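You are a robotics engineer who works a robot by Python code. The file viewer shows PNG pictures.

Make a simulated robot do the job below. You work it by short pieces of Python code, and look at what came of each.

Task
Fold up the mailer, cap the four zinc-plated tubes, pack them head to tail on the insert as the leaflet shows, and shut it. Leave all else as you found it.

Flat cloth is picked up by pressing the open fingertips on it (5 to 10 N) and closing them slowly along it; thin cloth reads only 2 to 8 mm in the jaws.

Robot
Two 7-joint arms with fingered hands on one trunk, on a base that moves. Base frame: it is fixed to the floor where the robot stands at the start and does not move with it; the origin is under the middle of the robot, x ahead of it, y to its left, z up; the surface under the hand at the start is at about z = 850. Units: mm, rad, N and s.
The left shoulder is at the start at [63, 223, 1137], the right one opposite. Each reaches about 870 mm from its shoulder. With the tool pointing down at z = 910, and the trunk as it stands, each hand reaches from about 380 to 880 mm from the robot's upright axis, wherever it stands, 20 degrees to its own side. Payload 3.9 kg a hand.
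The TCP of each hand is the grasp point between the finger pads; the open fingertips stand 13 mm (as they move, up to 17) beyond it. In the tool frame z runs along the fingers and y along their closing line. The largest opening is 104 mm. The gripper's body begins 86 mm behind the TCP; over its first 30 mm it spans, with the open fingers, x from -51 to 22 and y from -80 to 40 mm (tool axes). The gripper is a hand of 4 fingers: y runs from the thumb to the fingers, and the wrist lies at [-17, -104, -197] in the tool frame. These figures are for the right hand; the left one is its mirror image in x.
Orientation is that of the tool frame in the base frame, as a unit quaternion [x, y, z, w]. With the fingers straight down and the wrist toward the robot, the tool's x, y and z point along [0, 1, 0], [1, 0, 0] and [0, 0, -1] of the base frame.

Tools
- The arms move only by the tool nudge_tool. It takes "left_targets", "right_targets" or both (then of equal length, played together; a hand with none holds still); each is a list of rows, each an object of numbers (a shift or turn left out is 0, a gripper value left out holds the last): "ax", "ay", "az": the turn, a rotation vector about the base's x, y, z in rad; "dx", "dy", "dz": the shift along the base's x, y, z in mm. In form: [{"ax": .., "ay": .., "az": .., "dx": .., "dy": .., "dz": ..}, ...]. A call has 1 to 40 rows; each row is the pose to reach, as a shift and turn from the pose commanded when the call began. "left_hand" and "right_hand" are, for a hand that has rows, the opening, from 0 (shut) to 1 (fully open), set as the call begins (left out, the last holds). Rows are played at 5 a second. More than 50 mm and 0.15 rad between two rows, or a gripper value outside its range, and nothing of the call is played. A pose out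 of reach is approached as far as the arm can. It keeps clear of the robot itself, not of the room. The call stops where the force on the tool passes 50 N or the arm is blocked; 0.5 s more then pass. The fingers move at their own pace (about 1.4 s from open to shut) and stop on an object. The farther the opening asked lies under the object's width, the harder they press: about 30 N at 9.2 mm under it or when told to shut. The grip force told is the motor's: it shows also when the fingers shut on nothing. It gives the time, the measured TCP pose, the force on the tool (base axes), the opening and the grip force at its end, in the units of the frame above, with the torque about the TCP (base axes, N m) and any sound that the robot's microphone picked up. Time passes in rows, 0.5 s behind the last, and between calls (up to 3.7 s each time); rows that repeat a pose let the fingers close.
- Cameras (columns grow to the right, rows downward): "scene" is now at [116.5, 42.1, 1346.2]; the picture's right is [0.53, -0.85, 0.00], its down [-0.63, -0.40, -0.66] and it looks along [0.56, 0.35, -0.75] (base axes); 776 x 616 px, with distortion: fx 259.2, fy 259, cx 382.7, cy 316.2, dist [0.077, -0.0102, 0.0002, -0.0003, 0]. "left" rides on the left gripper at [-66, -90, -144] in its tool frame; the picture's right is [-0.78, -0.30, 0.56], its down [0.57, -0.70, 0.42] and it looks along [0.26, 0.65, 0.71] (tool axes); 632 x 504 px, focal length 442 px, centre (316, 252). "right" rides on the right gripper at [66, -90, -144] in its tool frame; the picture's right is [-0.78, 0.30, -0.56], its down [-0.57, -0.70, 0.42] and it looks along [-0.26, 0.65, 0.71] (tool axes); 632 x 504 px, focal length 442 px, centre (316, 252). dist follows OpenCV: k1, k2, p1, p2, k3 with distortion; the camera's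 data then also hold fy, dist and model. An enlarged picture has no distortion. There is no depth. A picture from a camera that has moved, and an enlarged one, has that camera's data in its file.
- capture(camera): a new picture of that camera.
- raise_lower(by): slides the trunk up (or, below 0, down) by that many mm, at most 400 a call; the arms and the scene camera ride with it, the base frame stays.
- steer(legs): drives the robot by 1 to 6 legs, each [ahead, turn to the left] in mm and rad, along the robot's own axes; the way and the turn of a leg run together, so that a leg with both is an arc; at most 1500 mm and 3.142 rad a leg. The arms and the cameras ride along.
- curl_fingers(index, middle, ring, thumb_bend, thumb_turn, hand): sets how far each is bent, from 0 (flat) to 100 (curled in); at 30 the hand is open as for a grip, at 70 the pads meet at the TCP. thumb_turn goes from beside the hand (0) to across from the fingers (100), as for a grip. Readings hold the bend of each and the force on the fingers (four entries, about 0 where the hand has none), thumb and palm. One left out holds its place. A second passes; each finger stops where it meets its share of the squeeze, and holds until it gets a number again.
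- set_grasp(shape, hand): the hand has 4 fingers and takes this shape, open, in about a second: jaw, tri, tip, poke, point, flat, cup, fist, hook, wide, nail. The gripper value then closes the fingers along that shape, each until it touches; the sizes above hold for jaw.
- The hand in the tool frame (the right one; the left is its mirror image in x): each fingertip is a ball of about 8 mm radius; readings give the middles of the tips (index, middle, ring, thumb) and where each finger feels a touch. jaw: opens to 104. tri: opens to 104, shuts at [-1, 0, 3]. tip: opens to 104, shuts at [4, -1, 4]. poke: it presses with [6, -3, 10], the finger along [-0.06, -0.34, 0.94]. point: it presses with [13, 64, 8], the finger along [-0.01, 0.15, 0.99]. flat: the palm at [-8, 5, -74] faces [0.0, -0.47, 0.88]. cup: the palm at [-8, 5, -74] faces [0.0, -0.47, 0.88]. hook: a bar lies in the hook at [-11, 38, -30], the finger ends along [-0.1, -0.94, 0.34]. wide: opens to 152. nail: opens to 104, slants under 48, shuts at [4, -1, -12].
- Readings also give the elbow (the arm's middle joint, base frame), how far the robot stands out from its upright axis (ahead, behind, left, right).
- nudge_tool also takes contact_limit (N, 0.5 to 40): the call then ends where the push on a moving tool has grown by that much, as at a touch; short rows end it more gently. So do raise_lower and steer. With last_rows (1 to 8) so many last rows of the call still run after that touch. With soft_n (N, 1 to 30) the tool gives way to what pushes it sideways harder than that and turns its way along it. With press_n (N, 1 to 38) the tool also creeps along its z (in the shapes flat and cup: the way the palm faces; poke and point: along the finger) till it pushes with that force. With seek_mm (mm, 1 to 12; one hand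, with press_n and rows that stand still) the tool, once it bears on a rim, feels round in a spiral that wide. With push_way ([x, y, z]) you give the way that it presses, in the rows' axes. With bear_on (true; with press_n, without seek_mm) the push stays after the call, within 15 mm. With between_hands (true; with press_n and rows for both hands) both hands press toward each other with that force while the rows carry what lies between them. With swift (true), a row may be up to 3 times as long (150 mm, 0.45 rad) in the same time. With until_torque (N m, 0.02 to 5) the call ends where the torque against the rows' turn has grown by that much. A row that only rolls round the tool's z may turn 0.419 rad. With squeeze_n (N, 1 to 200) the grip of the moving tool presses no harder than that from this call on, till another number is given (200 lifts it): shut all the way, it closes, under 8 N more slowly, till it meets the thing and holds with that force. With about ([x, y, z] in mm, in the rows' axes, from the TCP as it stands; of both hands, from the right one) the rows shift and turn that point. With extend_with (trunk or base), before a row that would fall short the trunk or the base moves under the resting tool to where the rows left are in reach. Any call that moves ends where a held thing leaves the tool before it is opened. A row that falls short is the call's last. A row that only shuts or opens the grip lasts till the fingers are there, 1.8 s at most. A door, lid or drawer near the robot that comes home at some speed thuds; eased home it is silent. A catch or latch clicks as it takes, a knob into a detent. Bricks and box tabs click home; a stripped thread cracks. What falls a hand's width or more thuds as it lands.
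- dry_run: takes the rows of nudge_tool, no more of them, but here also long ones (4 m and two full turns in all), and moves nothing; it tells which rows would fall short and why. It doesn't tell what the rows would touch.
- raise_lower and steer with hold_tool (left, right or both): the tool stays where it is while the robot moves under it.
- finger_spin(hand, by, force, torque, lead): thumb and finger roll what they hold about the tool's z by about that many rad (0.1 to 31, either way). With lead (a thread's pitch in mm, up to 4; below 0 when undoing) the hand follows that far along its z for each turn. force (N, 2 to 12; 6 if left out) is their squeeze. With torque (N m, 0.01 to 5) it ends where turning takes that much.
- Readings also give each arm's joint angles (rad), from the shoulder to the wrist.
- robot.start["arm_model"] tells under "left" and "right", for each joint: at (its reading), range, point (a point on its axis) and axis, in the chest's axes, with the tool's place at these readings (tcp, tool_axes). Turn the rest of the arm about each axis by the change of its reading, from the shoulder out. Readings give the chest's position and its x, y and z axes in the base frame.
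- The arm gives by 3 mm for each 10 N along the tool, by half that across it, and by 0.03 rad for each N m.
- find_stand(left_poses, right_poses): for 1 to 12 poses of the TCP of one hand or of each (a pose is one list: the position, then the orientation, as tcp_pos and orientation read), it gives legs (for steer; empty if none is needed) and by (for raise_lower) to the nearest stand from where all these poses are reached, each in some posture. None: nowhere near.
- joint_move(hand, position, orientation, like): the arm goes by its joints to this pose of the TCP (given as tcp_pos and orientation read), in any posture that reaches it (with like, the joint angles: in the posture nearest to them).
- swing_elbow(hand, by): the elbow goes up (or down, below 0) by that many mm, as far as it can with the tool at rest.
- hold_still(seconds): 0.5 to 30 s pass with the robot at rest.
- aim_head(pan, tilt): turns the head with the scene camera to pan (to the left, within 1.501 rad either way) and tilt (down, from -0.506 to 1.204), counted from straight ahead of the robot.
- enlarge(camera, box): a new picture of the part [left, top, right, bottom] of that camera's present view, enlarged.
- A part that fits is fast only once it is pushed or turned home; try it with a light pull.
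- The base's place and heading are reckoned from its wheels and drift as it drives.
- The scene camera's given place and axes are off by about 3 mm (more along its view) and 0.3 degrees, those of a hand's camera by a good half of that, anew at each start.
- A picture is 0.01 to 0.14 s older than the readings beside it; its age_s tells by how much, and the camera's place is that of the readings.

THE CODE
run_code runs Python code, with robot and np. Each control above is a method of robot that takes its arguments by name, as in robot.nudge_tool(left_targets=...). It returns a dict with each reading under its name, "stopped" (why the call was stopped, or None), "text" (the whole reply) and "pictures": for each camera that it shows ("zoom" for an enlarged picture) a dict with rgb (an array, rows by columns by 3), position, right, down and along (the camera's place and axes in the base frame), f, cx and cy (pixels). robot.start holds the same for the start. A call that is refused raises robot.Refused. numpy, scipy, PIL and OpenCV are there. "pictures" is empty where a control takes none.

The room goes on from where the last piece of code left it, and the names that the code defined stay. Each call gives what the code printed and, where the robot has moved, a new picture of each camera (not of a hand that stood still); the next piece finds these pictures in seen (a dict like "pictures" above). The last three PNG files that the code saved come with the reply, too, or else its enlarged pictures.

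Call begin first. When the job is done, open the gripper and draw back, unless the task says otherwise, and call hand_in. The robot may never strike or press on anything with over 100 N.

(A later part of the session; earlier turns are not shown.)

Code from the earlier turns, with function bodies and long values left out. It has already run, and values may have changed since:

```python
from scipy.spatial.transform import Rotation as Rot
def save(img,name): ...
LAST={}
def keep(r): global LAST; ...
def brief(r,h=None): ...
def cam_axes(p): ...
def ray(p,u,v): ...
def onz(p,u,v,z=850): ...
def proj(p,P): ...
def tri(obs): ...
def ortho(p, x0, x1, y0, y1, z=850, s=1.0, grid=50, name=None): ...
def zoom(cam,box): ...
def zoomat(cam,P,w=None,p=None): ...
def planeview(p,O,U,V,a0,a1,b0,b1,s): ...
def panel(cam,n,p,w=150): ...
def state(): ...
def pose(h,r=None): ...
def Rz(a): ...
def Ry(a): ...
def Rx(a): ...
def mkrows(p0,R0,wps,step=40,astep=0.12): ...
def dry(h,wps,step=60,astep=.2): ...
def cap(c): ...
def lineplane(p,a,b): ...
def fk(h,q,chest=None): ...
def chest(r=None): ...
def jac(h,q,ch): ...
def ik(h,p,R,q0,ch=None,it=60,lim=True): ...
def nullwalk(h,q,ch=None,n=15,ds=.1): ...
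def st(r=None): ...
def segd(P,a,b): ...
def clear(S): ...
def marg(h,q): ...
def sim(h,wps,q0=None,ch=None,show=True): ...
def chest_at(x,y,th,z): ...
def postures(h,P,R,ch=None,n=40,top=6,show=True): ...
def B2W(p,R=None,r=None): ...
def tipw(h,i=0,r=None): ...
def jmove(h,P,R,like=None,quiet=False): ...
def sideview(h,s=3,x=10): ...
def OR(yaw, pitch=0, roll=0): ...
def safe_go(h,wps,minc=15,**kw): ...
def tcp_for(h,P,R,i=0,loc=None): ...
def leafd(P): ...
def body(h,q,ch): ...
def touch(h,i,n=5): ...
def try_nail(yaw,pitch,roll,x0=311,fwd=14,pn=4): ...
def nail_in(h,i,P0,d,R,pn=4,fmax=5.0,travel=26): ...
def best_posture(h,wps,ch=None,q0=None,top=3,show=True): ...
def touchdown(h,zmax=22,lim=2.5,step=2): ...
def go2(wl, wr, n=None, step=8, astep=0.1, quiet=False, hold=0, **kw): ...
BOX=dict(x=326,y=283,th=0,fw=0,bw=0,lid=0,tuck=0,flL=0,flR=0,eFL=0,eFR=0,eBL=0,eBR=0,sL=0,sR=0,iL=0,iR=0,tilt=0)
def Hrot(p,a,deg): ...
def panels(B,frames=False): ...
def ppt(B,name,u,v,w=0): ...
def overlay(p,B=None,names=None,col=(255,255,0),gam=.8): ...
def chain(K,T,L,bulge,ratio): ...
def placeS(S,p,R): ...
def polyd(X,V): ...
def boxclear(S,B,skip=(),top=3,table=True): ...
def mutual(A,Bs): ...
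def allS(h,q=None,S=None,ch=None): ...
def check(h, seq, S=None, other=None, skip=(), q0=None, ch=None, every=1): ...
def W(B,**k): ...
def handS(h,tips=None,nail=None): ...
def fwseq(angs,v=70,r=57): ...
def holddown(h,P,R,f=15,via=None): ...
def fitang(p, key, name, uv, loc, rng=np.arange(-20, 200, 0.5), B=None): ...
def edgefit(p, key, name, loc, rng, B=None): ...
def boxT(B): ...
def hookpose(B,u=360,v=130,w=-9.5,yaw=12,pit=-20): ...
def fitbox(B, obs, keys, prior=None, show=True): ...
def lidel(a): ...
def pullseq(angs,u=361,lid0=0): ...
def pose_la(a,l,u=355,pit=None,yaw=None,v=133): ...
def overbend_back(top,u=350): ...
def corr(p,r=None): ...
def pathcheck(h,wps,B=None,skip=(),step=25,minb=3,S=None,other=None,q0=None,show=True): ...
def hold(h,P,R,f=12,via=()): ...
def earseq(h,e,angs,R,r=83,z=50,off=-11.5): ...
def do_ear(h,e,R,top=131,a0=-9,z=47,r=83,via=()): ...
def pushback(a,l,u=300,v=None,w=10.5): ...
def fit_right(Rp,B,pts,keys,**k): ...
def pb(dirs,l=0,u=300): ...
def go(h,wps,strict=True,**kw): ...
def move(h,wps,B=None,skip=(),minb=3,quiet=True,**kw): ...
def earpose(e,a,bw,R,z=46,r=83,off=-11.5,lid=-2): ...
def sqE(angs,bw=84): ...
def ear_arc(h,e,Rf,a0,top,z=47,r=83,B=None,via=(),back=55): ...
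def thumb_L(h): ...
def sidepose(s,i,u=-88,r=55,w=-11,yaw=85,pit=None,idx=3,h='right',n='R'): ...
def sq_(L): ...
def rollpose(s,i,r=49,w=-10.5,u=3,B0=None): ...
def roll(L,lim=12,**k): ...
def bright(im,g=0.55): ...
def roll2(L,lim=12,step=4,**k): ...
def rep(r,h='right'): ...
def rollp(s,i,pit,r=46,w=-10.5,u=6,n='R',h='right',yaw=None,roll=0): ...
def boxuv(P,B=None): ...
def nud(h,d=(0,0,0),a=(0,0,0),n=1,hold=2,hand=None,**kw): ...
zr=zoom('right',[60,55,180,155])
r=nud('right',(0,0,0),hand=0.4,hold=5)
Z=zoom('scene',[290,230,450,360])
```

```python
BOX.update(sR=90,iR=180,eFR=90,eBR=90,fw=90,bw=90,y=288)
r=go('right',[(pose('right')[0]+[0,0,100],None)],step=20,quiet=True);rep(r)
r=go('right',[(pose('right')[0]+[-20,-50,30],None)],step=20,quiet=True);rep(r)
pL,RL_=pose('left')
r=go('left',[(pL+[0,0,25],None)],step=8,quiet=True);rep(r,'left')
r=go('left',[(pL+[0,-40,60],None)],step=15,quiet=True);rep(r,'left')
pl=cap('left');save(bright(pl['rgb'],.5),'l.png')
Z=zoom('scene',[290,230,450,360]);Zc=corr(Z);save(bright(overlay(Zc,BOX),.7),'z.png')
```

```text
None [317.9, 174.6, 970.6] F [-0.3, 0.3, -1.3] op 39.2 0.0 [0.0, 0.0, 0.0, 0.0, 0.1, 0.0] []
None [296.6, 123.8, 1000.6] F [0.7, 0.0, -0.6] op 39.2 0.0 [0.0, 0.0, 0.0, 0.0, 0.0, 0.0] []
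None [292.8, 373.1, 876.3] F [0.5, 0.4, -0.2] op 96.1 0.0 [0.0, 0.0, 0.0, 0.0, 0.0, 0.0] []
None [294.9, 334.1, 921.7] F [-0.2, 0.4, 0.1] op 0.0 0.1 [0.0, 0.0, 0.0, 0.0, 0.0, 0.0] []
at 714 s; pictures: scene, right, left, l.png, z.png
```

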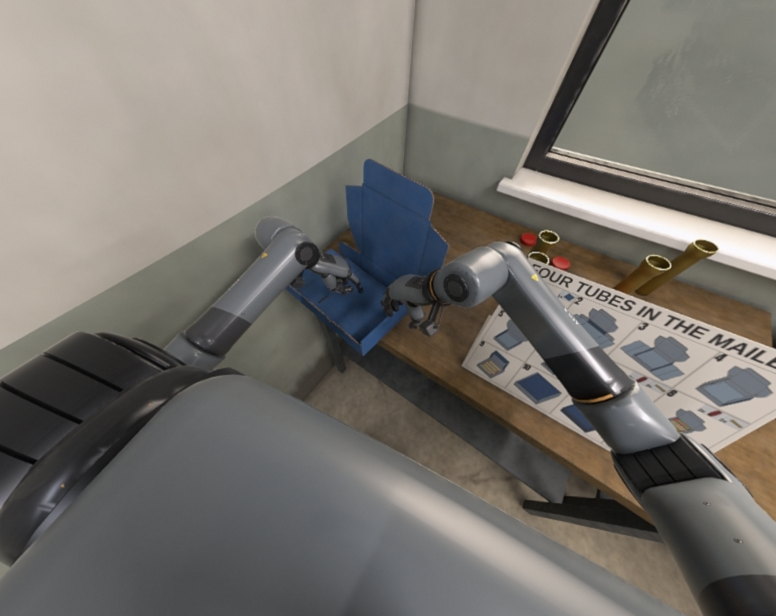

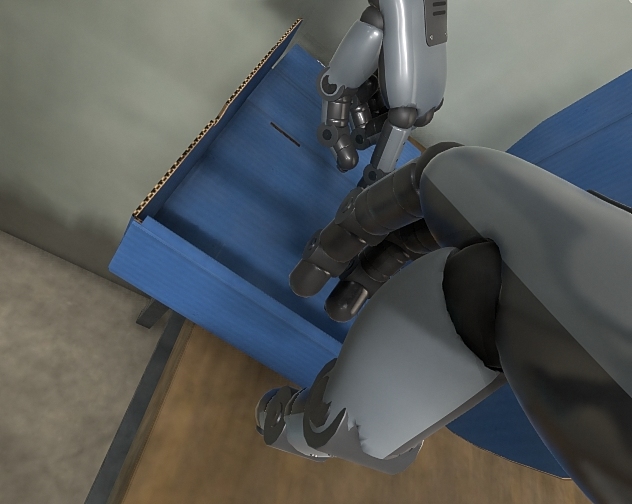

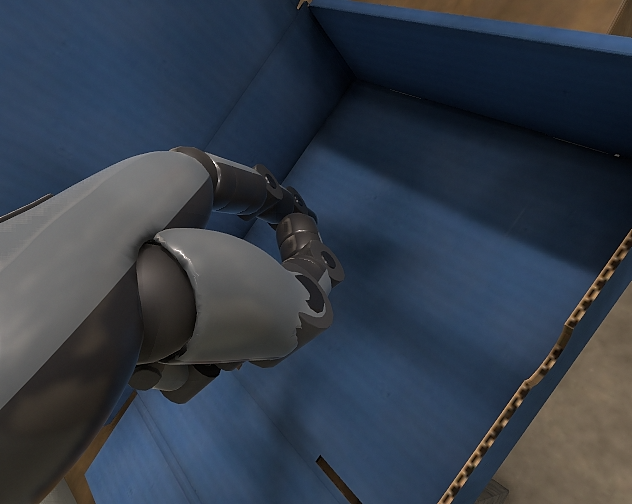

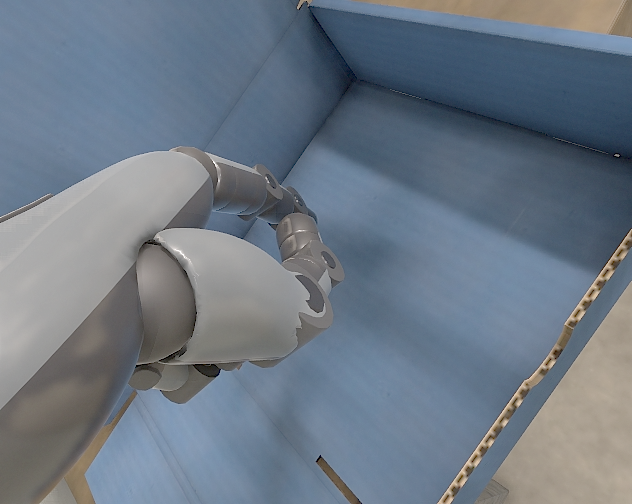

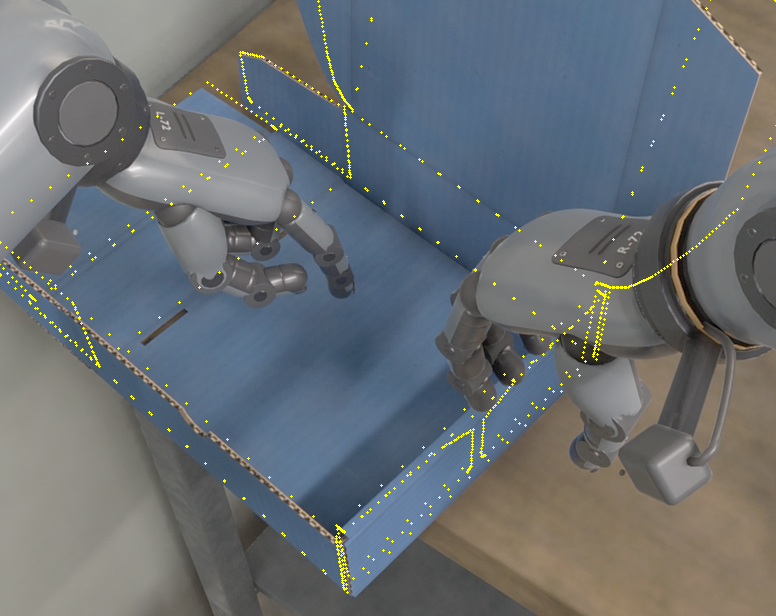

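```python
save(bright(zoom('left',[350,60,632,190])['rgb'],.5),'l.png')
st()
```

```text
base [-80.4, -83.9, 0.215] chest [-81.5, -82.9, 1295.9] out [521.0, 235.0, 477.0, 357.0] elb [-114.7, 323.9, 1064.8] [256.2, -304.9, 1097.9] 
 qL [-0.145, 0.667, 0.038, 2.087, 0.937, -1.365, -0.44] 
 qR [0.684, 0.384, -0.777, 1.78, -2.229, 1.285, 2.962]
at 714 s; pictures: l.png
```

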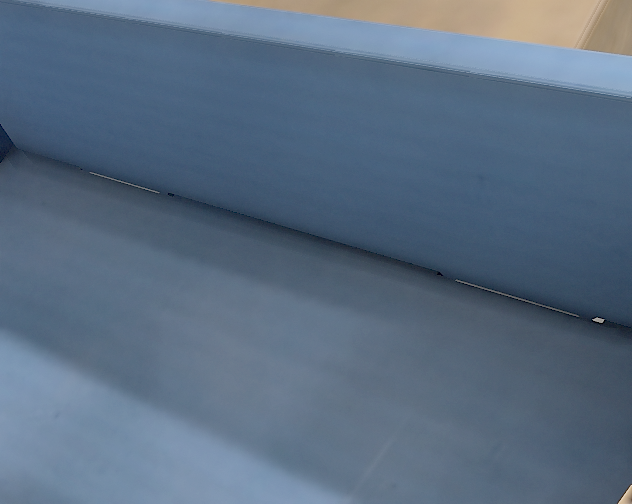

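```python
BOX.update(x=331.5,y=288,th=-4.8,lid=-16)
def fwgrip(B,v=-62,z=893,pit=0):
    P=ppt(B,'base',-110,v,0);P[2]=z;return P,OR(B['th'],pit)
def lerpB(A,B,f):return W(A,**{k:A[k]+(B[k]-A[k])*f for k in('x','y','th')})
def tdry(h,wps):
    p0,R0=pose(h);t=robot.dry_run(**{h+'_targets':mkrows(p0,R0,wps,150,.45)[:40]})['text'];return t
P,R=fwgrip(BOX)
for th,x,y in((55,400,215),(65,400,205)):
    BT=W(BOX,x=x,y=y,th=th)
    wps=[(P+[0,0,90],R),(P,R)]+[fwgrip(lerpB(BOX,BT,f)) for f in(.5,1)]
    print(th,tdry('right',wps));sim('right',wps)
    Rl=lambda p:OR(th-90,p)
    tl=np.array([0,-27,-13.])
    wl=[(tcp_for('left',ppt(W(BT,sL=s,iL=i),'iL',-20,242,-11),Rl(p),loc=tl),Rl(p)) for s,i,p in((0,0,22),(45,5,15),(90,10,5),(90,60,0))]
    P2=ppt(BT,'base',-10,108,0);P2[2]=871
    wl+=[(P2,Rl(0))]
    sim('left',[(wl[0][0]+[0,0,150],wl[0][1])]+wl)
```

```text
55 right hand would fall short: row 1, 2, 3, 4, 5, 6, 7, 8, 9 (row 1: joint 5, 7 at its end (1 is at the shoulder); short by 6.0 mm and 0.052 rad; another posture of the arm reaches the last pose; with extend_with the robot looks for a place from which the rows are in reach)
right fingertips at the last pose, as now bent (base frame): [[396.0, 118.0, 891.0], [412.0, 106.0, 891.0], [429.0, 95.0, 894.0], [371.0, 65.0, 892.0]]
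   [217. 235. 983.] q [-1.15 -0.4  -0.87  1.71 -2.86 -0.21  2.45] elb [-196. -164. 1150.] err 252 clear (102, 'palm-table') marg (0.0, 1)
   [217. 235. 893.] q [-1.15 -0.4  -0.78  1.63 -2.86 -0.22  2.48] elb [-196. -166. 1149.] err 252 clear (102, 'palm-table') marg (0.0, 1)
   [292. 149. 893.] q [-1.15 -0.4  -0.68  1.98 -2.86  0.31  2.16] elb [-196. -168. 1147.] err 252 clear (102, 'palm-table') marg (0.0, 1)
   [388.  89. 893.] q [-0.06 -0.4  -0.02  1.68 -2.86  1.17  2.2 ] elb [  25. -172. 1029.] err 252 clear (22, 'palm-leaf') marg (0.0, 1)
   [215. 320. 988.] q [-0.52  0.48  0.49  2.31  1.54 -1.29 -0.92] elb [-217.  258. 1073.] err 0 clear (58, 'wristback-wall') marg (0.2, 4)
   [215. 320. 838.] q [-0.48  0.38  0.3   1.95  1.47 -1.17 -1.29] elb [-198.  233. 1051.] err 0 clear (58, 'wristback-wall') marg (0.2, 4)
   [242. 301. 933.] q [-0.45  0.49  0.28  2.25  1.28 -1.23 -0.86] elb [-194.  261. 1061.] err 0 clear (58, 'wristback-wall') marg (0.2, 4)
   [319. 248. 971.] q [-0.13  0.58 -0.01  2.26  0.96 -1.34 -0.43] elb [-106.  302. 1053.] err 0 clear (58, 'wristback-wall') marg (0.2, 4)
   [355. 222. 949.] q [ 0.02  0.57 -0.18  2.13  0.83 -1.35 -0.33] elb [ -59.  305. 1050.] err 0 clear (58, 'wristback-wall') marg (0.2, 4)
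   [306. 269. 871.] q [-0.18  0.59 -0.12  2.05  0.9  -1.19 -0.56] elb [-119.  299. 1053.] err 0 clear (58, 'wristback-wall') marg (0.2, 4)
65 right hand would fall short: row 1, 2, 3, 4, 5, 6, 7, 8 (row 1: joint 5, 7 at its end (1 is at the shoulder); short by 6.0 mm and 0.052 rad; another posture of the arm reaches the last pose; with extend_with the robot looks for a place from which the rows are in reach)
right fingertips at the last pose, as now bent (base frame): [[413.0, 109.0, 891.0], [430.0, 100.0, 891.0], [450.0, 92.0, 894.0], [397.0, 52.0, 892.0]]
   [217. 235. 983.] q [-1.15 -0.4  -0.87  1.71 -2.86 -0.21  2.45] elb [-196. -164. 1150.] err 252 clear (102, 'palm-table') marg (0.0, 1)
   [217. 235. 893.] q [-1.15 -0.4  -0.78  1.63 -2.86 -0.22  2.48] elb [-196. -166. 1149.] err 252 clear (102, 'palm-table') marg (0.0, 1)
   [302. 138. 893.] q [-1.15 -0.4  -0.67  2.02 -2.86  0.39  2.11] elb [-196. -169. 1147.] err 252 clear (102, 'palm-table') marg (0.0, 1)
   [410.  79. 893.] q [ 0.19 -0.14 -0.17  1.58 -2.84  1.29  2.43] elb [ 104. -219. 1021.] err 252 clear (25, 'palm-leaf') marg (0.0, 1)
   [199. 277. 988.] q [-1.09  1.2   0.43  2.51  1.67 -0.31 -0.7 ] elb [-269.  360. 1278.] err 0 clear (117, 'elbow-wall') marg (0.0, 4)
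   [199. 277. 838.] q [-0.7   1.03 -0.1   2.15  1.76 -0.3  -1.13] elb [-239.  352. 1180.] err 0 clear (97, 'palm-table') marg (0.0, 4)
   [229. 263. 933.] q [-0.74  1.14 -0.    2.41  1.04 -0.43 -0.24] elb [-234.  369. 1208.] err 0 clear (94, 'elbow-wall') marg (0.0, 4)
   [314. 223. 971.] q [-0.16  1.07 -0.28  2.37  0.83 -0.91  0.13] elb [-125.  392. 1148.] err 0 clear (91, 'elbow-wall') marg (0.0, 4)
   [355. 204. 949.] q [ 0.1   0.98 -0.49  2.22  0.78 -1.02  0.2 ] elb [ -61.  387. 1128.] err 0 clear (91, 'elbow-wall') marg (0.0, 4)
   [298. 242. 871.] q [-0.15  1.04 -0.47  2.16  0.74 -0.78  0.07] elb [-124.  384. 1136.] err 0 clear (79, 'palm-table') marg (0.0, 4)
at 714 s; pictures: scene
```

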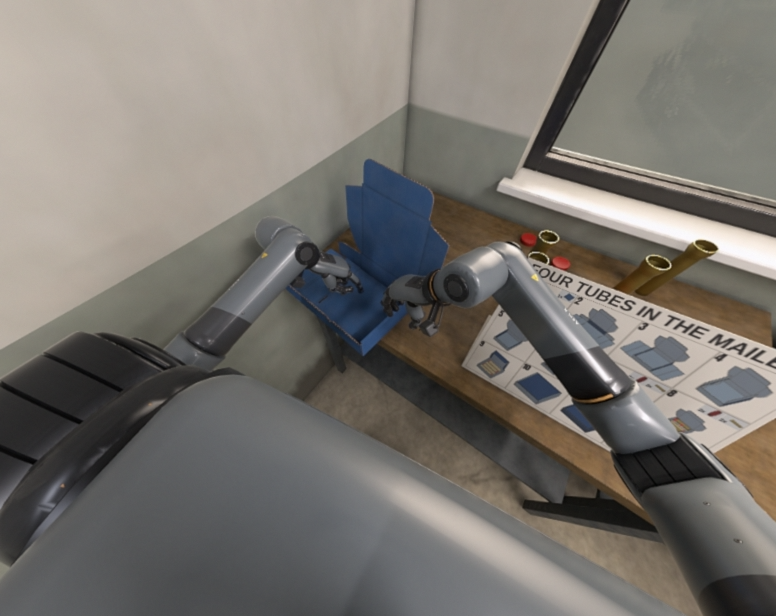

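```python
BT=W(BOX,x=400,y=210,th=60)
P,R=fwgrip(BOX)
wps=[(P+[0,0,90],R),(P,R)]+[fwgrip(lerpB(BOX,BT,f)) for f in(.5,1)]
o=postures('right',P+[0,0,90],R,top=4)
for q0 in ([0.3,0.6,-0.6,1.8,-1.0,1.0,0.3],):
    best_posture('right',wps,q0=q0,top=5)
print(robot.find_stand(right_poses=[list(map(float,np.r_[p,r.as_quat()])) for p,r in wps])['text'])
Bm=W(BOX,x=390,y=215,th=8)
P,R=fwgrip(Bm);wps2=[(P+[0,0,90],R),(P,R)]+[fwgrip(lerpB(Bm,BT,f)) for f in(.5,1)]
best_posture('right',wps2,q0=[0.3,0.6,-0.6,1.8,-1.0,1.0,0.3],top=5)
print(robot.find_stand(right_poses=[list(map(float,np.r_[p,r.as_quat()])) for p,r in wps2])['text'])
```

```text
(0.24, 2) (204, 'palm-table') [ 1.52 -0.16 -1.61  1.57  0.94 -1.75  2.38] [ 261.  -81. 1256.]
(0.14, 2) (204, 'palm-table') [ 2.15 -0.26 -1.84  1.2  -1.51  1.26 -0.97] [ 197.  -30. 1388.]
(0.09, 6) (201, 'elbow-leaf') [ 1.19 -0.23 -1.2   1.32 -2.73  1.91 -1.33] [ 240.  -93. 1185.]
(0.05, 6) (198, 'elbow-leaf') [ 1.11 -0.23 -1.46  1.49  0.48 -1.96  2.11] [ 228. -102. 1158.]
   -10 (43, 'flange-leaf') (0.14, 2) 0 [ 1.43 -0.17 -1.58  1.56  0.85 -1.81  2.33] [ 259.  -87. 1233.]
   -12 (43, 'flange-leaf') (0.13, 2) 0 [ 1.61 -0.16 -1.65  1.58  1.03 -1.69  2.42] [ 261.  -76. 1278.]
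   -8 (43, 'flange-leaf') (0.11, 6) 0 [ 1.26 -0.2  -1.52  1.53  0.66 -1.9   2.23] [ 247.  -96. 1192.]
   -14 (43, 'flange-leaf') (0.09, 2) 0 [ 1.8  -0.17 -1.71  1.59  1.19 -1.56  2.49] [ 250.  -61. 1323.]
   -6 (43, 'flange-leaf') (0.05, 6) 0 [ 1.1  -0.24 -1.46  1.49  0.47 -1.96  2.1 ] [ 227. -101. 1157.]
legs: [[0.0, -1.571], [-75.0, 0.0], [0.0, 1.571]]
by: 0.0
   -16 (43, 'flange-leaf') (0.4, 6) 0 [ 1.43  0.31 -1.68  2.    0.72 -1.61  2.18] [ 330. -203. 1263.]
   -20 (43, 'flange-leaf') (0.27, 3) 0 [ 1.81  0.27 -1.89  2.03  0.95 -1.34  2.4 ] [ 317. -162. 1366.]
   -18 (43, 'flange-leaf') (0.36, 3) 0 [ 1.62  0.3  -1.79  2.02  0.85 -1.48  2.3 ] [ 329. -184. 1315.]
   -14 (43, 'flange-leaf') (0.29, 6) 0 [ 1.25  0.3  -1.58  1.98  0.59 -1.71  2.05] [ 320. -217. 1213.]
   -2 (43, 'flange-leaf') (0.21, 6) 0 [ 0.32 -0.14 -1.11  1.77 -0.41 -1.8   1.16] [ 115. -195. 1030.]
legs: []
by: 0.0
at 714 s; pictures: scene
```

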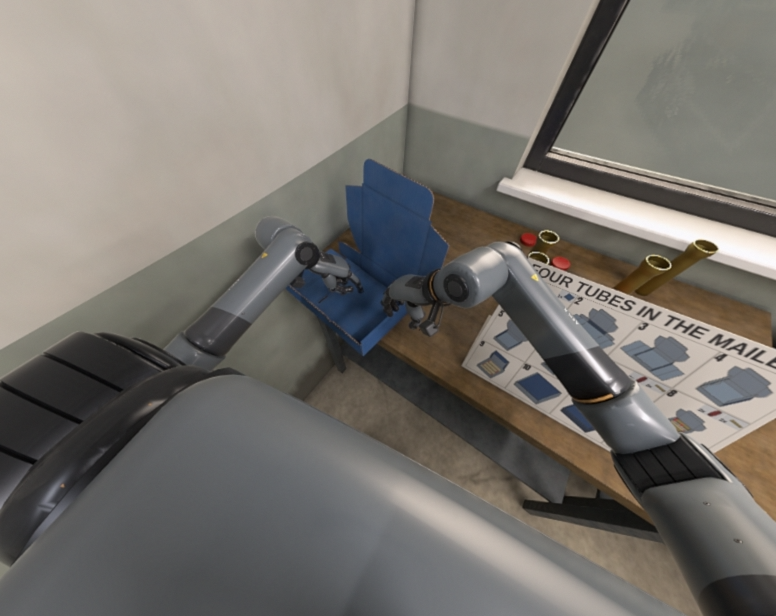

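```python
def rwgrip(B,u=-30,z=890,rol=0,pit=0):
    P=ppt(B,'base',u,-109,0);P[2]=z;return P,OR(B['th']+90,pit,rol)
for th,x,y in((40,375,245),(55,385,235)):
  for u in(-45,0):
    for rol in(-30,-15,0,15,30):
        BT=W(BOX,x=x,y=y,th=th);g=lambda B:rwgrip(B,u,rol=rol)
        P,R=g(BOX);wps=[(P+[0,0,80],R),(P,R)]+[g(lerpB(BOX,BT,f)) for f in(.5,1)]
        q,e,w,m=sim('right',wps,show=False);t=tdry('right',wps)
        print(th,u,rol,round(e),w,m,fk('right',q,chest())[2][5].round(),t[:60].replace('\n',' '))
```

```text
40 -45 -30 29 (13, 'wrist-leaf') (0.0, 5) [ 4.140e+02 -1.000e+00  1.069e+03] right hand would fall short: row 2, 3 (row 2: joint 5, 7 at 
40 -45 -15 0 (3, 'wristback-leaf') (0.0, 7) [ 451.   30. 1084.] every row is in reach right fingertips at the last pose, as 
40 -45 0 0 (8, 'wristback-leaf') (0.01, 7) [ 491.   63. 1087.] every row is in reach right fingertips at the last pose, as 
40 -45 15 16 (21, 'wristback-leaf') (0.0, 5) [ 514.   91. 1087.] right hand would fall short: row 4 (row 4: joint 4 at its en
40 -45 30 67 (18, 'wristback-leaf') (0.0, 5) [ 508.  104. 1097.] right hand would fall short: row 5 (row 5: joint 4 at its en
40 0 -30 12 (2, 'wrist-leaf') (0.0, 5) [ 448.   28. 1069.] right hand would fall short: row 3 (row 3: joint 5, 7 at its
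40 0 -15 0 (-2, 'wristback-leaf') (0.02, 7) [ 486.   59. 1084.] every row is in reach right fingertips at the last pose, as 
40 0 0 6 (22, 'fore-leaf') (0.0, 4) [ 520.   88. 1089.] right hand would fall short: row 4 (row 4: joint 4 at its en
40 0 15 60 (23, 'wristback-leaf') (0.0, 4) [ 512.  109. 1114.] right hand would fall short: row 4 (row 4: joint 4 at its en
40 0 30 112 (11, 'wristback-leaf') (0.0, 4) [ 510.  119. 1123.] right hand would fall short: row 4, 5 (row 4: joint 4 at its
55 -45 -30 29 (-39, 'wristback-leaf') (0.0, 5) [ 486.    7. 1069.] right hand would fall short: row 2, 3 (row 2: joint 5, 7 at 
55 -45 -15 0 (-16, 'wristback-leaf') (0.0, 7) [ 514.   47. 1084.] every row is in reach right fingertips at the last pose, as 
55 -45 0 20 (12, 'cam-leaf') (0.0, 4) [ 527.   83. 1094.] right hand would fall short: row 6 (row 6: joint 4 at its en
55 -45 15 67 (22, 'wristback-leaf') (0.0, 4) [ 512.  110. 1116.] right hand would fall short: row 5, 6 (row 5: joint 4 at its
55 -45 30 113 (22, 'wristback-leaf') (0.0, 5) [ 499.  126. 1120.] right hand would fall short: row 5, 6, 7 (row 5: joint 4 at 
55 0 -30 12 (-28, 'wristback-leaf') (0.0, 5) [ 512.   44. 1069.] right hand would fall short: row 3 (row 3: joint 5, 7 at its
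55 0 -15 20 (6, 'wristback-leaf') (0.02, 7) [ 530.   78. 1092.] right hand would fall short: row 6 (row 6: joint 4 at its en
55 0 0 65 (23, 'wristback-leaf') (0.0, 4) [ 517.  112. 1123.] right hand would fall short: row 5, 6 (row 5: joint 4 at its
55 0 15 110 (27, 'wristback-leaf') (0.0, 4) [ 502.  132. 1140.] right hand would fall short: row 5, 6 (row 5: joint 4 at its
55 0 30 155 (12, 'wristback-leaf') (0.0, 4) [ 491.  146. 1145.] right hand would fall short: row 5, 6, 7 (row 5: joint 4 at
at 714 s; pictures: scene
```

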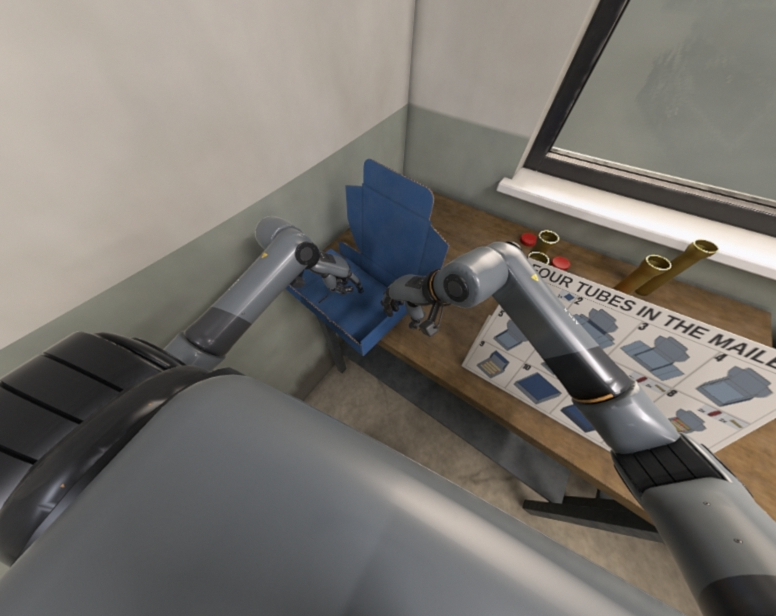

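```python
tl=np.array([0,-27,-13.])
for th,x,y in((28,350,225),(32,350,235),(25,345,215)):
    BT=W(BOX,x=x,y=y,th=th);g=lambda B:rwgrip(B,-50,rol=-8)
    P,R=g(BOX);wps=[(P+[0,0,80],R),(P,R)]+[g(lerpB(BOX,BT,f)) for f in(.5,1)]
    q,e,w,m=sim('right',wps,show=False);t=tdry('right',wps)
    print(th,round(e),w,m,t[:60].replace('\n',' '))
    wl=[(tcp_for('left',ppt(W(BT,sL=s,iL=i),'iL',-40,242,-11),OR(yw,p),loc=tl),OR(yw,p)) for s,i,p,yw in((0,0,22,-25),(45,5,15,-35),(90,10,5,-45),(90,60,0,-50))]
    P2=ppt(BT,'base',-10,108,0);P2[2]=871
    wl+=[(P2+[0,0,50],OR(th-90,10)),(P2,OR(th-90,0))]
    sim('left',[(wl[0][0]+[0,0,150],wl[0][1])]+wl);print(tdry('left',wl)[:200])
```

```text
28 0 (39, 'wrist-leaf') (0.0, 7) every row is in reach right fingertips at the last pose, as 
   [228. 407. 988.] q [-0.42  0.53  0.59  2.12  1.53 -1.27 -0.89] elb [-192.  280. 1070.] err 0 clear (2, 'wristback-wall') marg (0.36, 4)
   [228. 407. 838.] q [-0.36  0.42  0.43  1.77  1.48 -1.15 -1.26] elb [-169.  254. 1046.] err 0 clear (2, 'wristback-wall') marg (0.36, 4)
   [241. 374. 933.] q [-0.36  0.56  0.4   2.05  1.43 -1.31 -0.97] elb [-174.  291. 1067.] err 0 clear (2, 'wristback-wall') marg (0.36, 4)
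   [281. 286. 971.] q [-0.2   0.68  0.15  2.22  1.24 -1.4  -0.69] elb [-130.  324. 1073.] err 0 clear (2, 'wristback-wall') marg (0.29, 4)
   [300. 245. 949.] q [-0.09  0.69 -0.06  2.19  1.12 -1.4  -0.63] elb [ -98.  329. 1071.] err 0 clear (2, 'wristback-wall') marg (0.29, 4)
   [290. 316. 921.] q [-0.08  0.72  0.11  1.88  1.5  -1.47 -1.14] elb [ -96.  341. 1080.] err 0 clear (2, 'wristback-wall') marg (0.29, 4)
   [290. 316. 871.] q [-0.05  0.73 -0.04  1.85  1.3  -1.4  -1.11] elb [ -88.  340. 1078.] err 0 clear (2, 'wristback-wall') marg (0.29, 4)
every row is in reach
left fingertips at the last pose, as now bent (base frame): [[307.0, 255.0, 873.0], [296.0, 327.0, 929.0], [311.0, 340.0, 934.0], [287.0, 282.0, 900.0]]
32 0 (31, 'wrist-leaf') (0.0, 7) every row is in reach right fingertips at the last pose, as 
   [215. 406. 988.] q [-0.46  0.52  0.61  2.14  1.55 -1.28 -0.91] elb [-202.  274. 1072.] err 0 clear (2, 'wristback-wall') marg (0.34, 4)
   [215. 406. 838.] q [-0.39  0.41  0.45  1.79  1.5  -1.16 -1.27] elb [-178.  250. 1048.] err 0 clear (2, 'wristback-wall') marg (0.34, 4)
   [230. 374. 933.] q [-0.39  0.56  0.42  2.07  1.44 -1.31 -0.99] elb [-182.  287. 1069.] err 0 clear (2, 'wristback-wall') marg (0.34, 4)
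   [276. 290. 971.] q [-0.22  0.68  0.16  2.23  1.26 -1.4  -0.7 ] elb [-135.  324. 1075.] err 0 clear (2, 'wristback-wall') marg (0.28, 4)
   [298. 251. 949.] q [-0.1   0.7  -0.04  2.19  1.14 -1.4  -0.64] elb [-101.  331. 1072.] err 0 clear (2, 'wristback-wall') marg (0.28, 4)
   [284. 321. 921.] q [-0.13  0.71  0.14  1.92  1.48 -1.43 -1.1 ] elb [-109.  337. 1079.] err 0 clear (2, 'wristback-wall') marg (0.28, 4)
   [284. 321. 871.] q [-0.09  0.72 -0.02  1.88  1.28 -1.37 -1.06] elb [-100.  337. 1077.] err 0 clear (2, 'wristback-wall') marg (0.28, 4)
every row is in reach
left fingertips at the last pose, as now bent (base frame): [[306.0, 262.0, 873.0], [289.0, 333.0, 929.0], [303.0, 347.0, 934.0], [283.0, 287.0, 900.0]]
25 0 (51, 'wrist-leaf') (0.0, 7) every row is in reach right fingertips at the last pose, as 
   [234. 405. 988.] q [-0.41  0.53  0.58  2.12  1.51 -1.26 -0.88] elb [-189.  281. 1069.] err 0 clear (5, 'wristback-wall') marg (0.36, 4)
   [234. 405. 838.] q [-0.35  0.42  0.42  1.77  1.47 -1.14 -1.25] elb [-167.  255. 1046.] err 0 clear (5, 'wristback-wall') marg (0.36, 4)
   [245. 370. 933.] q [-0.36  0.56  0.39  2.05  1.42 -1.3  -0.96] elb [-172.  291. 1066.] err 0 clear (5, 'wristback-wall') marg (0.36, 4)
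   [281. 281. 971.] q [-0.21  0.67  0.14  2.24  1.23 -1.39 -0.67] elb [-130.  322. 1072.] err 0 clear (5, 'wristback-wall') marg (0.28, 4)
   [297. 239. 949.] q [-0.1   0.68 -0.07  2.21  1.11 -1.4  -0.62] elb [-101.  327. 1069.] err 0 clear (5, 'wristback-wall') marg (0.28, 4)
   [290. 309. 921.] q [-0.06  0.73  0.09  1.88  1.52 -1.49 -1.17] elb [ -91.  343. 1081.] err 0 clear (5, 'wristback-wall') marg (0.28, 4)
   [290. 309. 871.] q [-0.04  0.73 -0.06  1.85  1.32 -1.42 -1.13] elb [ -84.  341. 1079.] err 0 clear (5, 'wristback-wall') marg (0.28, 4)
every row is in reach
left fingertips at the last pose, as now bent (base frame): [[304.0, 247.0, 873.0], [297.0, 320.0, 929.0], [312.0, 332.0, 934.0], [285.0, 275.0, 900.0]]
at 714 s; pictures: scene
```

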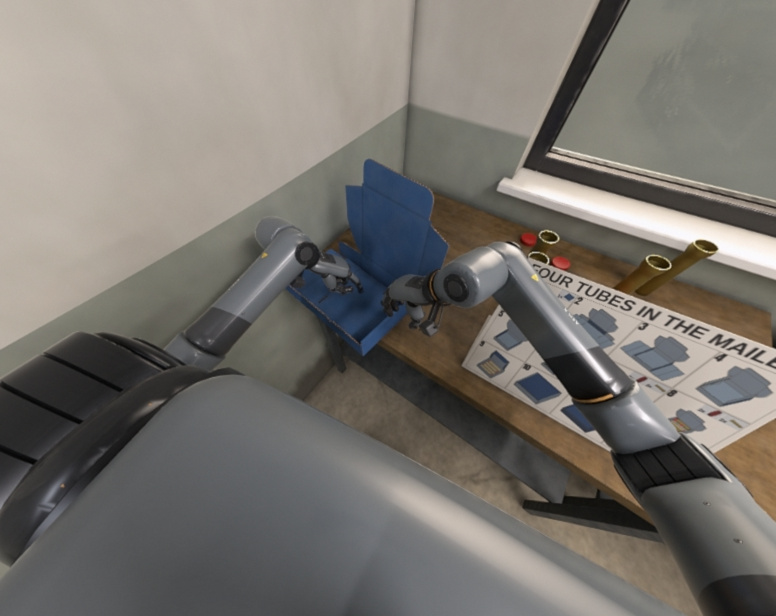

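```python
pL,RL_=pose('left')
move('left',[(pL+[0,0,40],None),((215,345,1010),None)],step=25)
g=lambda B:rwgrip(B,-50,z=888,rol=-8)
P,R=g(BOX)
c=pathcheck('right',[(P+[0,0,80],R),(P,R)])
r=move('right',[(P+[0,0,80],R)],step=25);rep(r)
Z=zoom('scene',[290,230,450,360]);Zc=corr(Z);save(bright(overlay(Zc,BOX),.7),'z.png')
pr=cap('right');save(bright(overlay(pr,BOX),.7),'r.png')
```

```text
left box (76, 'indexT-base') other (111, 'indexP/middleP') room (107, 'wristback-wall') marg (0.13, 4) e0
right box (16, 'middleT-iR') other (59, 'middleP/indexT') room (97, 'palm-table') marg (0.0, 7) e0
right box (41, 'indexT-iR') other (59, 'middleP/indexT') room (152, 'elbow-leaf') marg (0.0, 7) e0
None [272.1, 184.5, 968.9] F [0.6, 0.9, -1.0] op 39.2 0.2 [0.1, 0.1, 0.0, 0.1, 0.0, 0.1] []
at 717 s; pictures: scene, right, left, z.png, r.png
```

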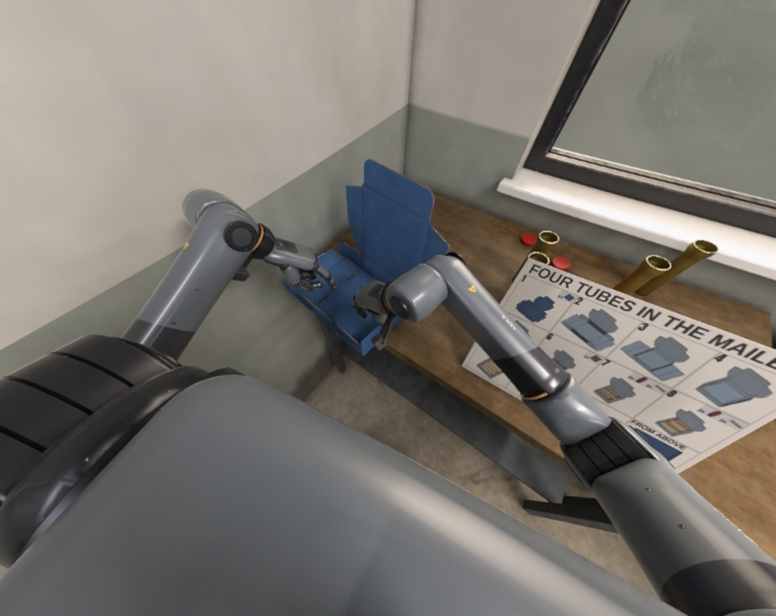

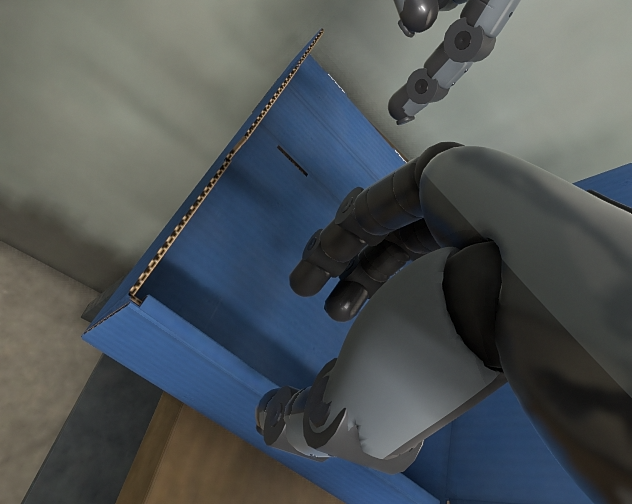

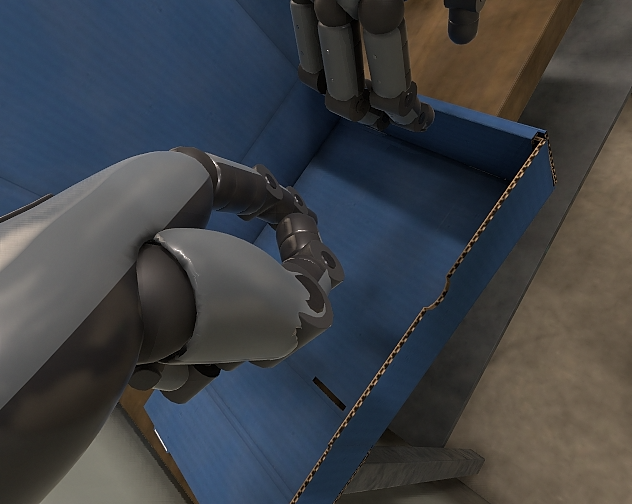

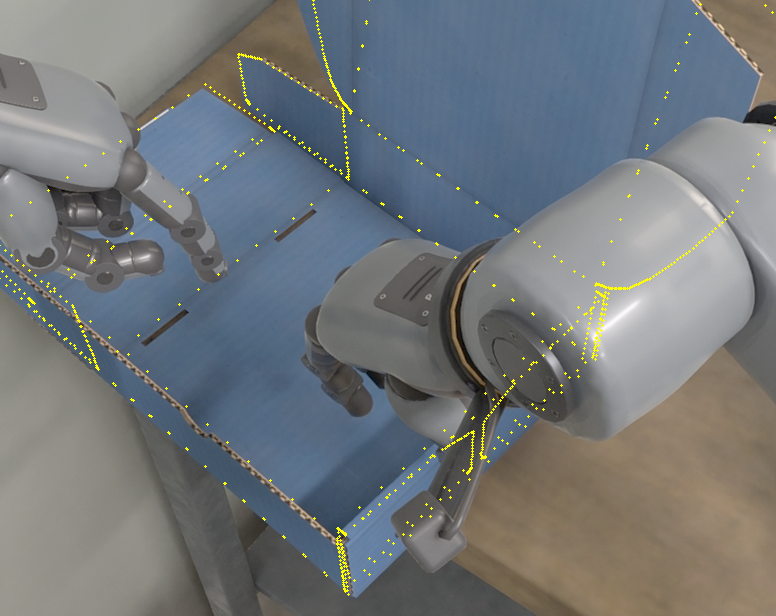

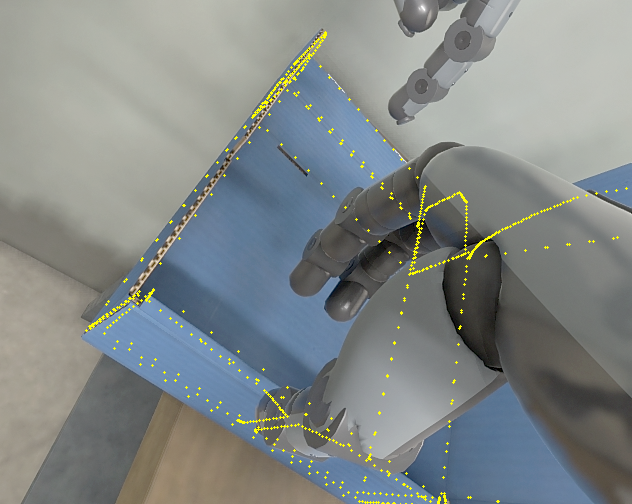

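```python
P,R=g(BOX);P=P+[0,-2,0]
r=go('right',[(P,R)],step=15,quiet=True,hold=1);rep(r)
r=nud('right',hand=0.0,squeeze_n=18,hold=6)
def carry(h,B0,B1s,step=15,astep=.06,dz=0,**kw):
    # rigid carry of the box held by hand h
    p0,R0=pose(h);M0=boxT(B0);wps=[]
    for B in B1s:
        D=boxT(B)@np.linalg.inv(M0);wps.append(((D@np.r_[p0,1])[:3]+[0,0,dz],Rot.from_matrix(D[:3,:3])*R0))
    q,e,w,m=sim(h,wps,show=False);t=tdry(h,wps);print('carry',round(e),w,m,t[:40])
    if w[0]<20 or 'every row' not in t:raise Exception(t)
    r=go(h,wps,step=step,astep=astep,quiet=True,**kw);rep(r,h);return r
Bm=W(BOX,x=340,y=240,th=0);BT=W(BOX,x=348,y=212,th=25)
r=carry('right',BOX,[Bm,lerpB(Bm,BT,.5),BT],hold=1)
BOX.update(BT)
Z=zoom('scene',[300,230,480,375]);Zc=corr(Z);save(bright(overlay(Zc,BOX),.7),'z.png')
pl=cap('left');save(bright(overlay(pl,BOX),.7),'l.png')
```

```text
None [271.2, 179.4, 890.4] F [0.8, -0.4, 0.4] op 39.2 0.0 [0.0, 0.0, 0.0, 0.0, 0.0, 0.1] []
None [271.2, 179.7, 890.4] F [-0.6, 0.4, -0.1] op 4.9 17.5 [8.6, 5.6, 2.9, 0.0, 17.0, 0.1] []
carry 0 (45, 'wrist-leaf') (0.15, 7) every row is in reach
right fingertips a
None [350.7, 88.7, 889.8] F [0.0, -0.4, 0.0] op 5.0 17.6 [11.2, 4.3, 0.9, 0.0, 16.2, 0.0] []
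at 725 s; pictures: scene, right, z.png, l.png
```

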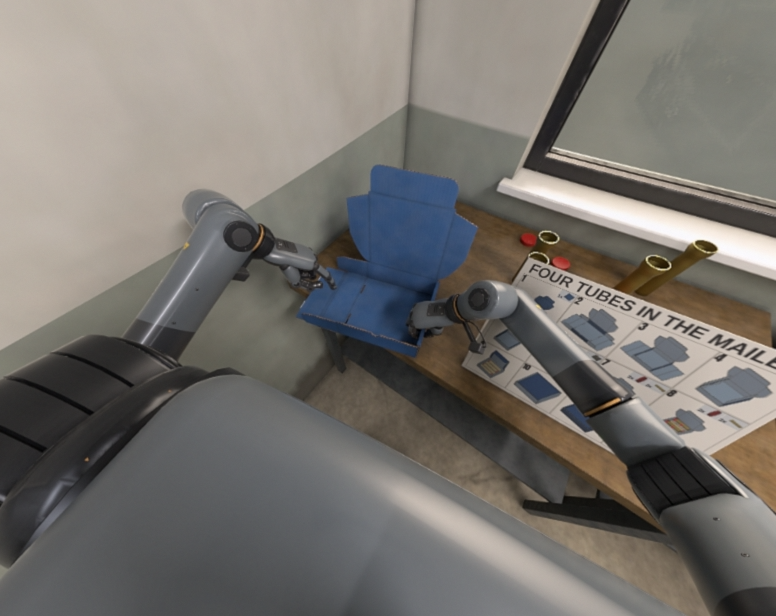

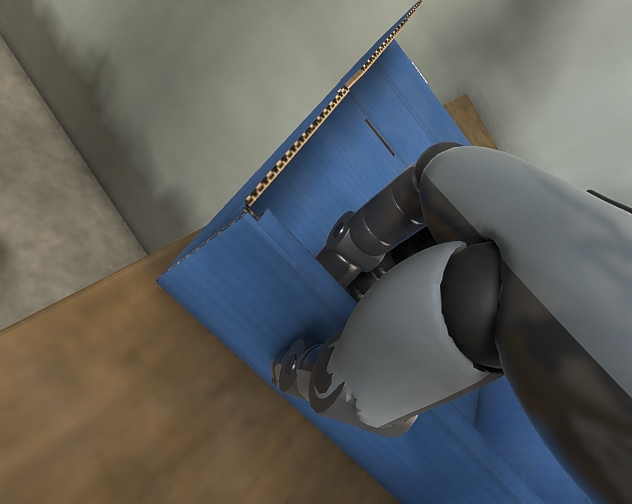

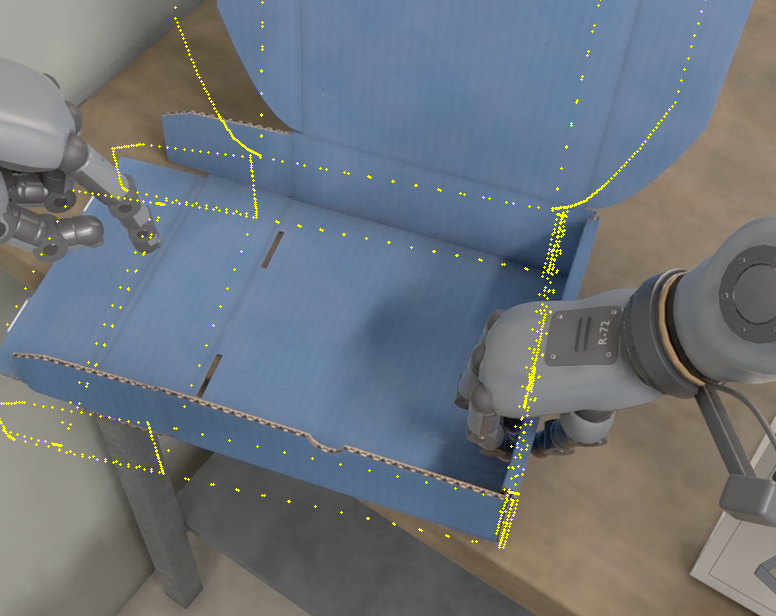

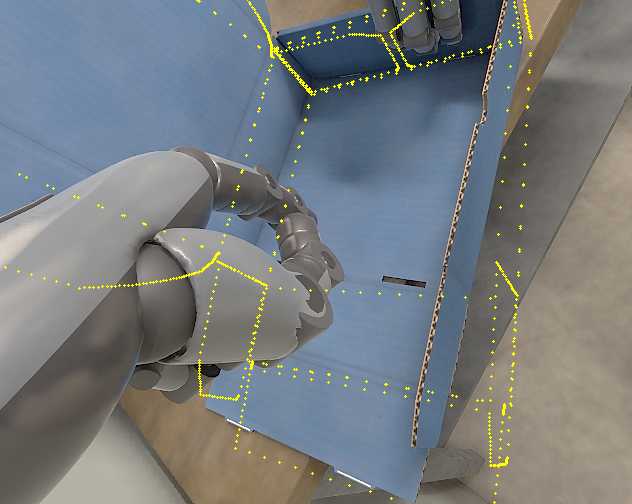

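```python
obs=[(Zc,'base',(-110,-112.5),(500,545)),(Zc,'iL',(103,253.5),(124,157)),(Zc,'base',(40,105),(264,267)),(Zc,'base',(76,105),(281,232)),(Zc,'base',(-40,105),(219,355)),(Zc,'base',(110,112.5),(293,196)),(Zc,'sR',(110,-181.5),(598,212)),
(pl,'iL',(103,253.5),(206,407)),(pl,'base',(-40,105),(383,280)),(pl,'base',(-76,105),(425,285)),(pl,'iL',(-103,253.5),(421,502)),(Zc,'eBL',(169,190),(195,112)),(Zc,'eBL',(158,215.5),(163,116)),(Zc,'eFL',(-158,215.5),(13,354)),(pl,'eFL',(-158,215.5),(413,446))]
B6=fitbox(BOX,obs,['x','y','th','fw','bw','eBL','eFL','sL'],prior={'sL':2,'eBL':5,'eFL':5})
save(bright(overlay(Zc,B6),.7),'z.png');save(bright(overlay(pl,B6),.7),'l.png')
```

```text
{'x': 367.6, 'y': 209.7, 'th': 18.5, 'fw': 90.2, 'bw': 85.9, 'eBL': 1.7, 'eFL': -0.0, 'sL': -1.5} res [-0.1 -2.2 -0.6 -0.2  1.5 -0.6  2.  -1.1  2.1 -1.2  0.1 -0.8  0.8  0.5
  2.6  2.2  1.8 -3.8  2.2 -2.8 -3.   3.  -1.2 -0.5 -0.6 -0.7  1.  -2.4
  0.3  1.6 -0.7  0.3 -0. ]
at 725 s; pictures: z.png, l.png
```

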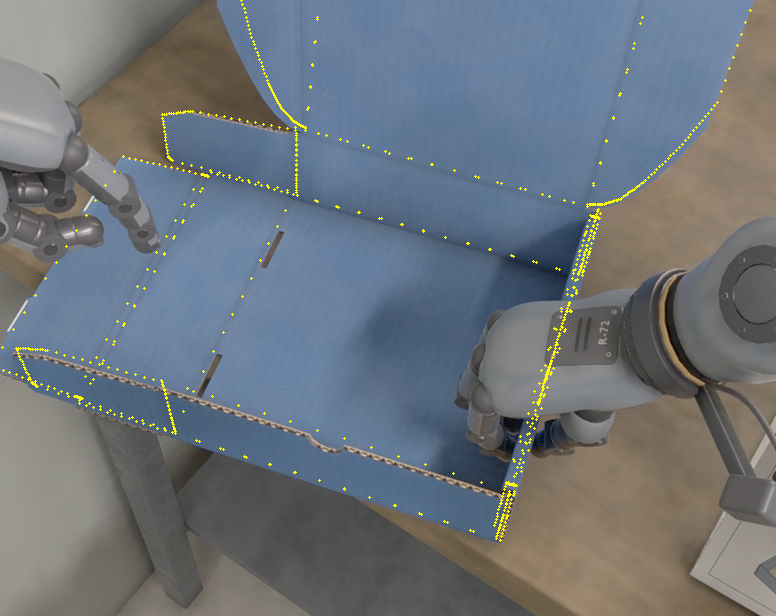

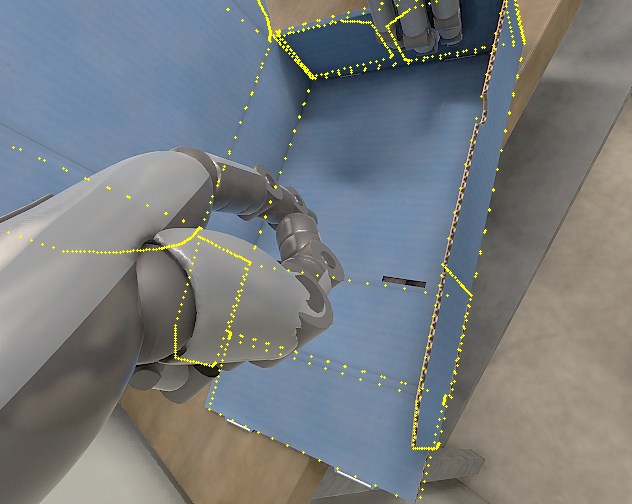

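```python
BOX.update(B6);BOX.update(sL=0,eBL=0,eFL=0)
r=nud('right',hand=0.0,squeeze_n=200,hold=3)
r=carry('right',BOX,[W(BOX,x=348,y=209,th=24)],step=8,astep=.03,hold=2)
r=nud('right',hand=0.35,hold=5)
r=go('right',[(pose('right')[0]+[0,0,75],None)],step=20,quiet=True);rep(r)
BOX.update(x=348,y=209,th=24)
Z=zoom('scene',[300,230,480,375]);Zc=corr(Z);save(bright(overlay(Zc,BOX),.7),'z.png')
pl=cap('left');save(bright(overlay(pl,BOX),.7),'l.png')
```

```text
None [350.5, 88.5, 889.8] F [0.2, -0.2, 0.1] op 4.1 29.9 [18.4, 7.2, 3.2, 0.1, 29.0, 0.0] []
carry 0 (44, 'wrist-leaf') (0.85, 2) every row is in reach
right fingertips a
None [343.2, 87.6, 888.6] F [0.5, 0.3, -0.3] op 4.1 29.9 [18.9, 7.4, 2.8, 0.1, 28.9, 0.0] []
None [343.4, 87.4, 888.8] F [0.0, -0.1, -0.5] op 35.9 0.0 [0.0, 0.0, 0.0, 0.1, 0.0, 0.0] []
None [342.3, 87.6, 964.4] F [1.3, 0.4, 0.0] op 35.9 0.0 [0.0, 0.0, 0.0, 0.1, 0.1, 0.0] []
at 731 s; pictures: scene, right, z.png, l.png
```

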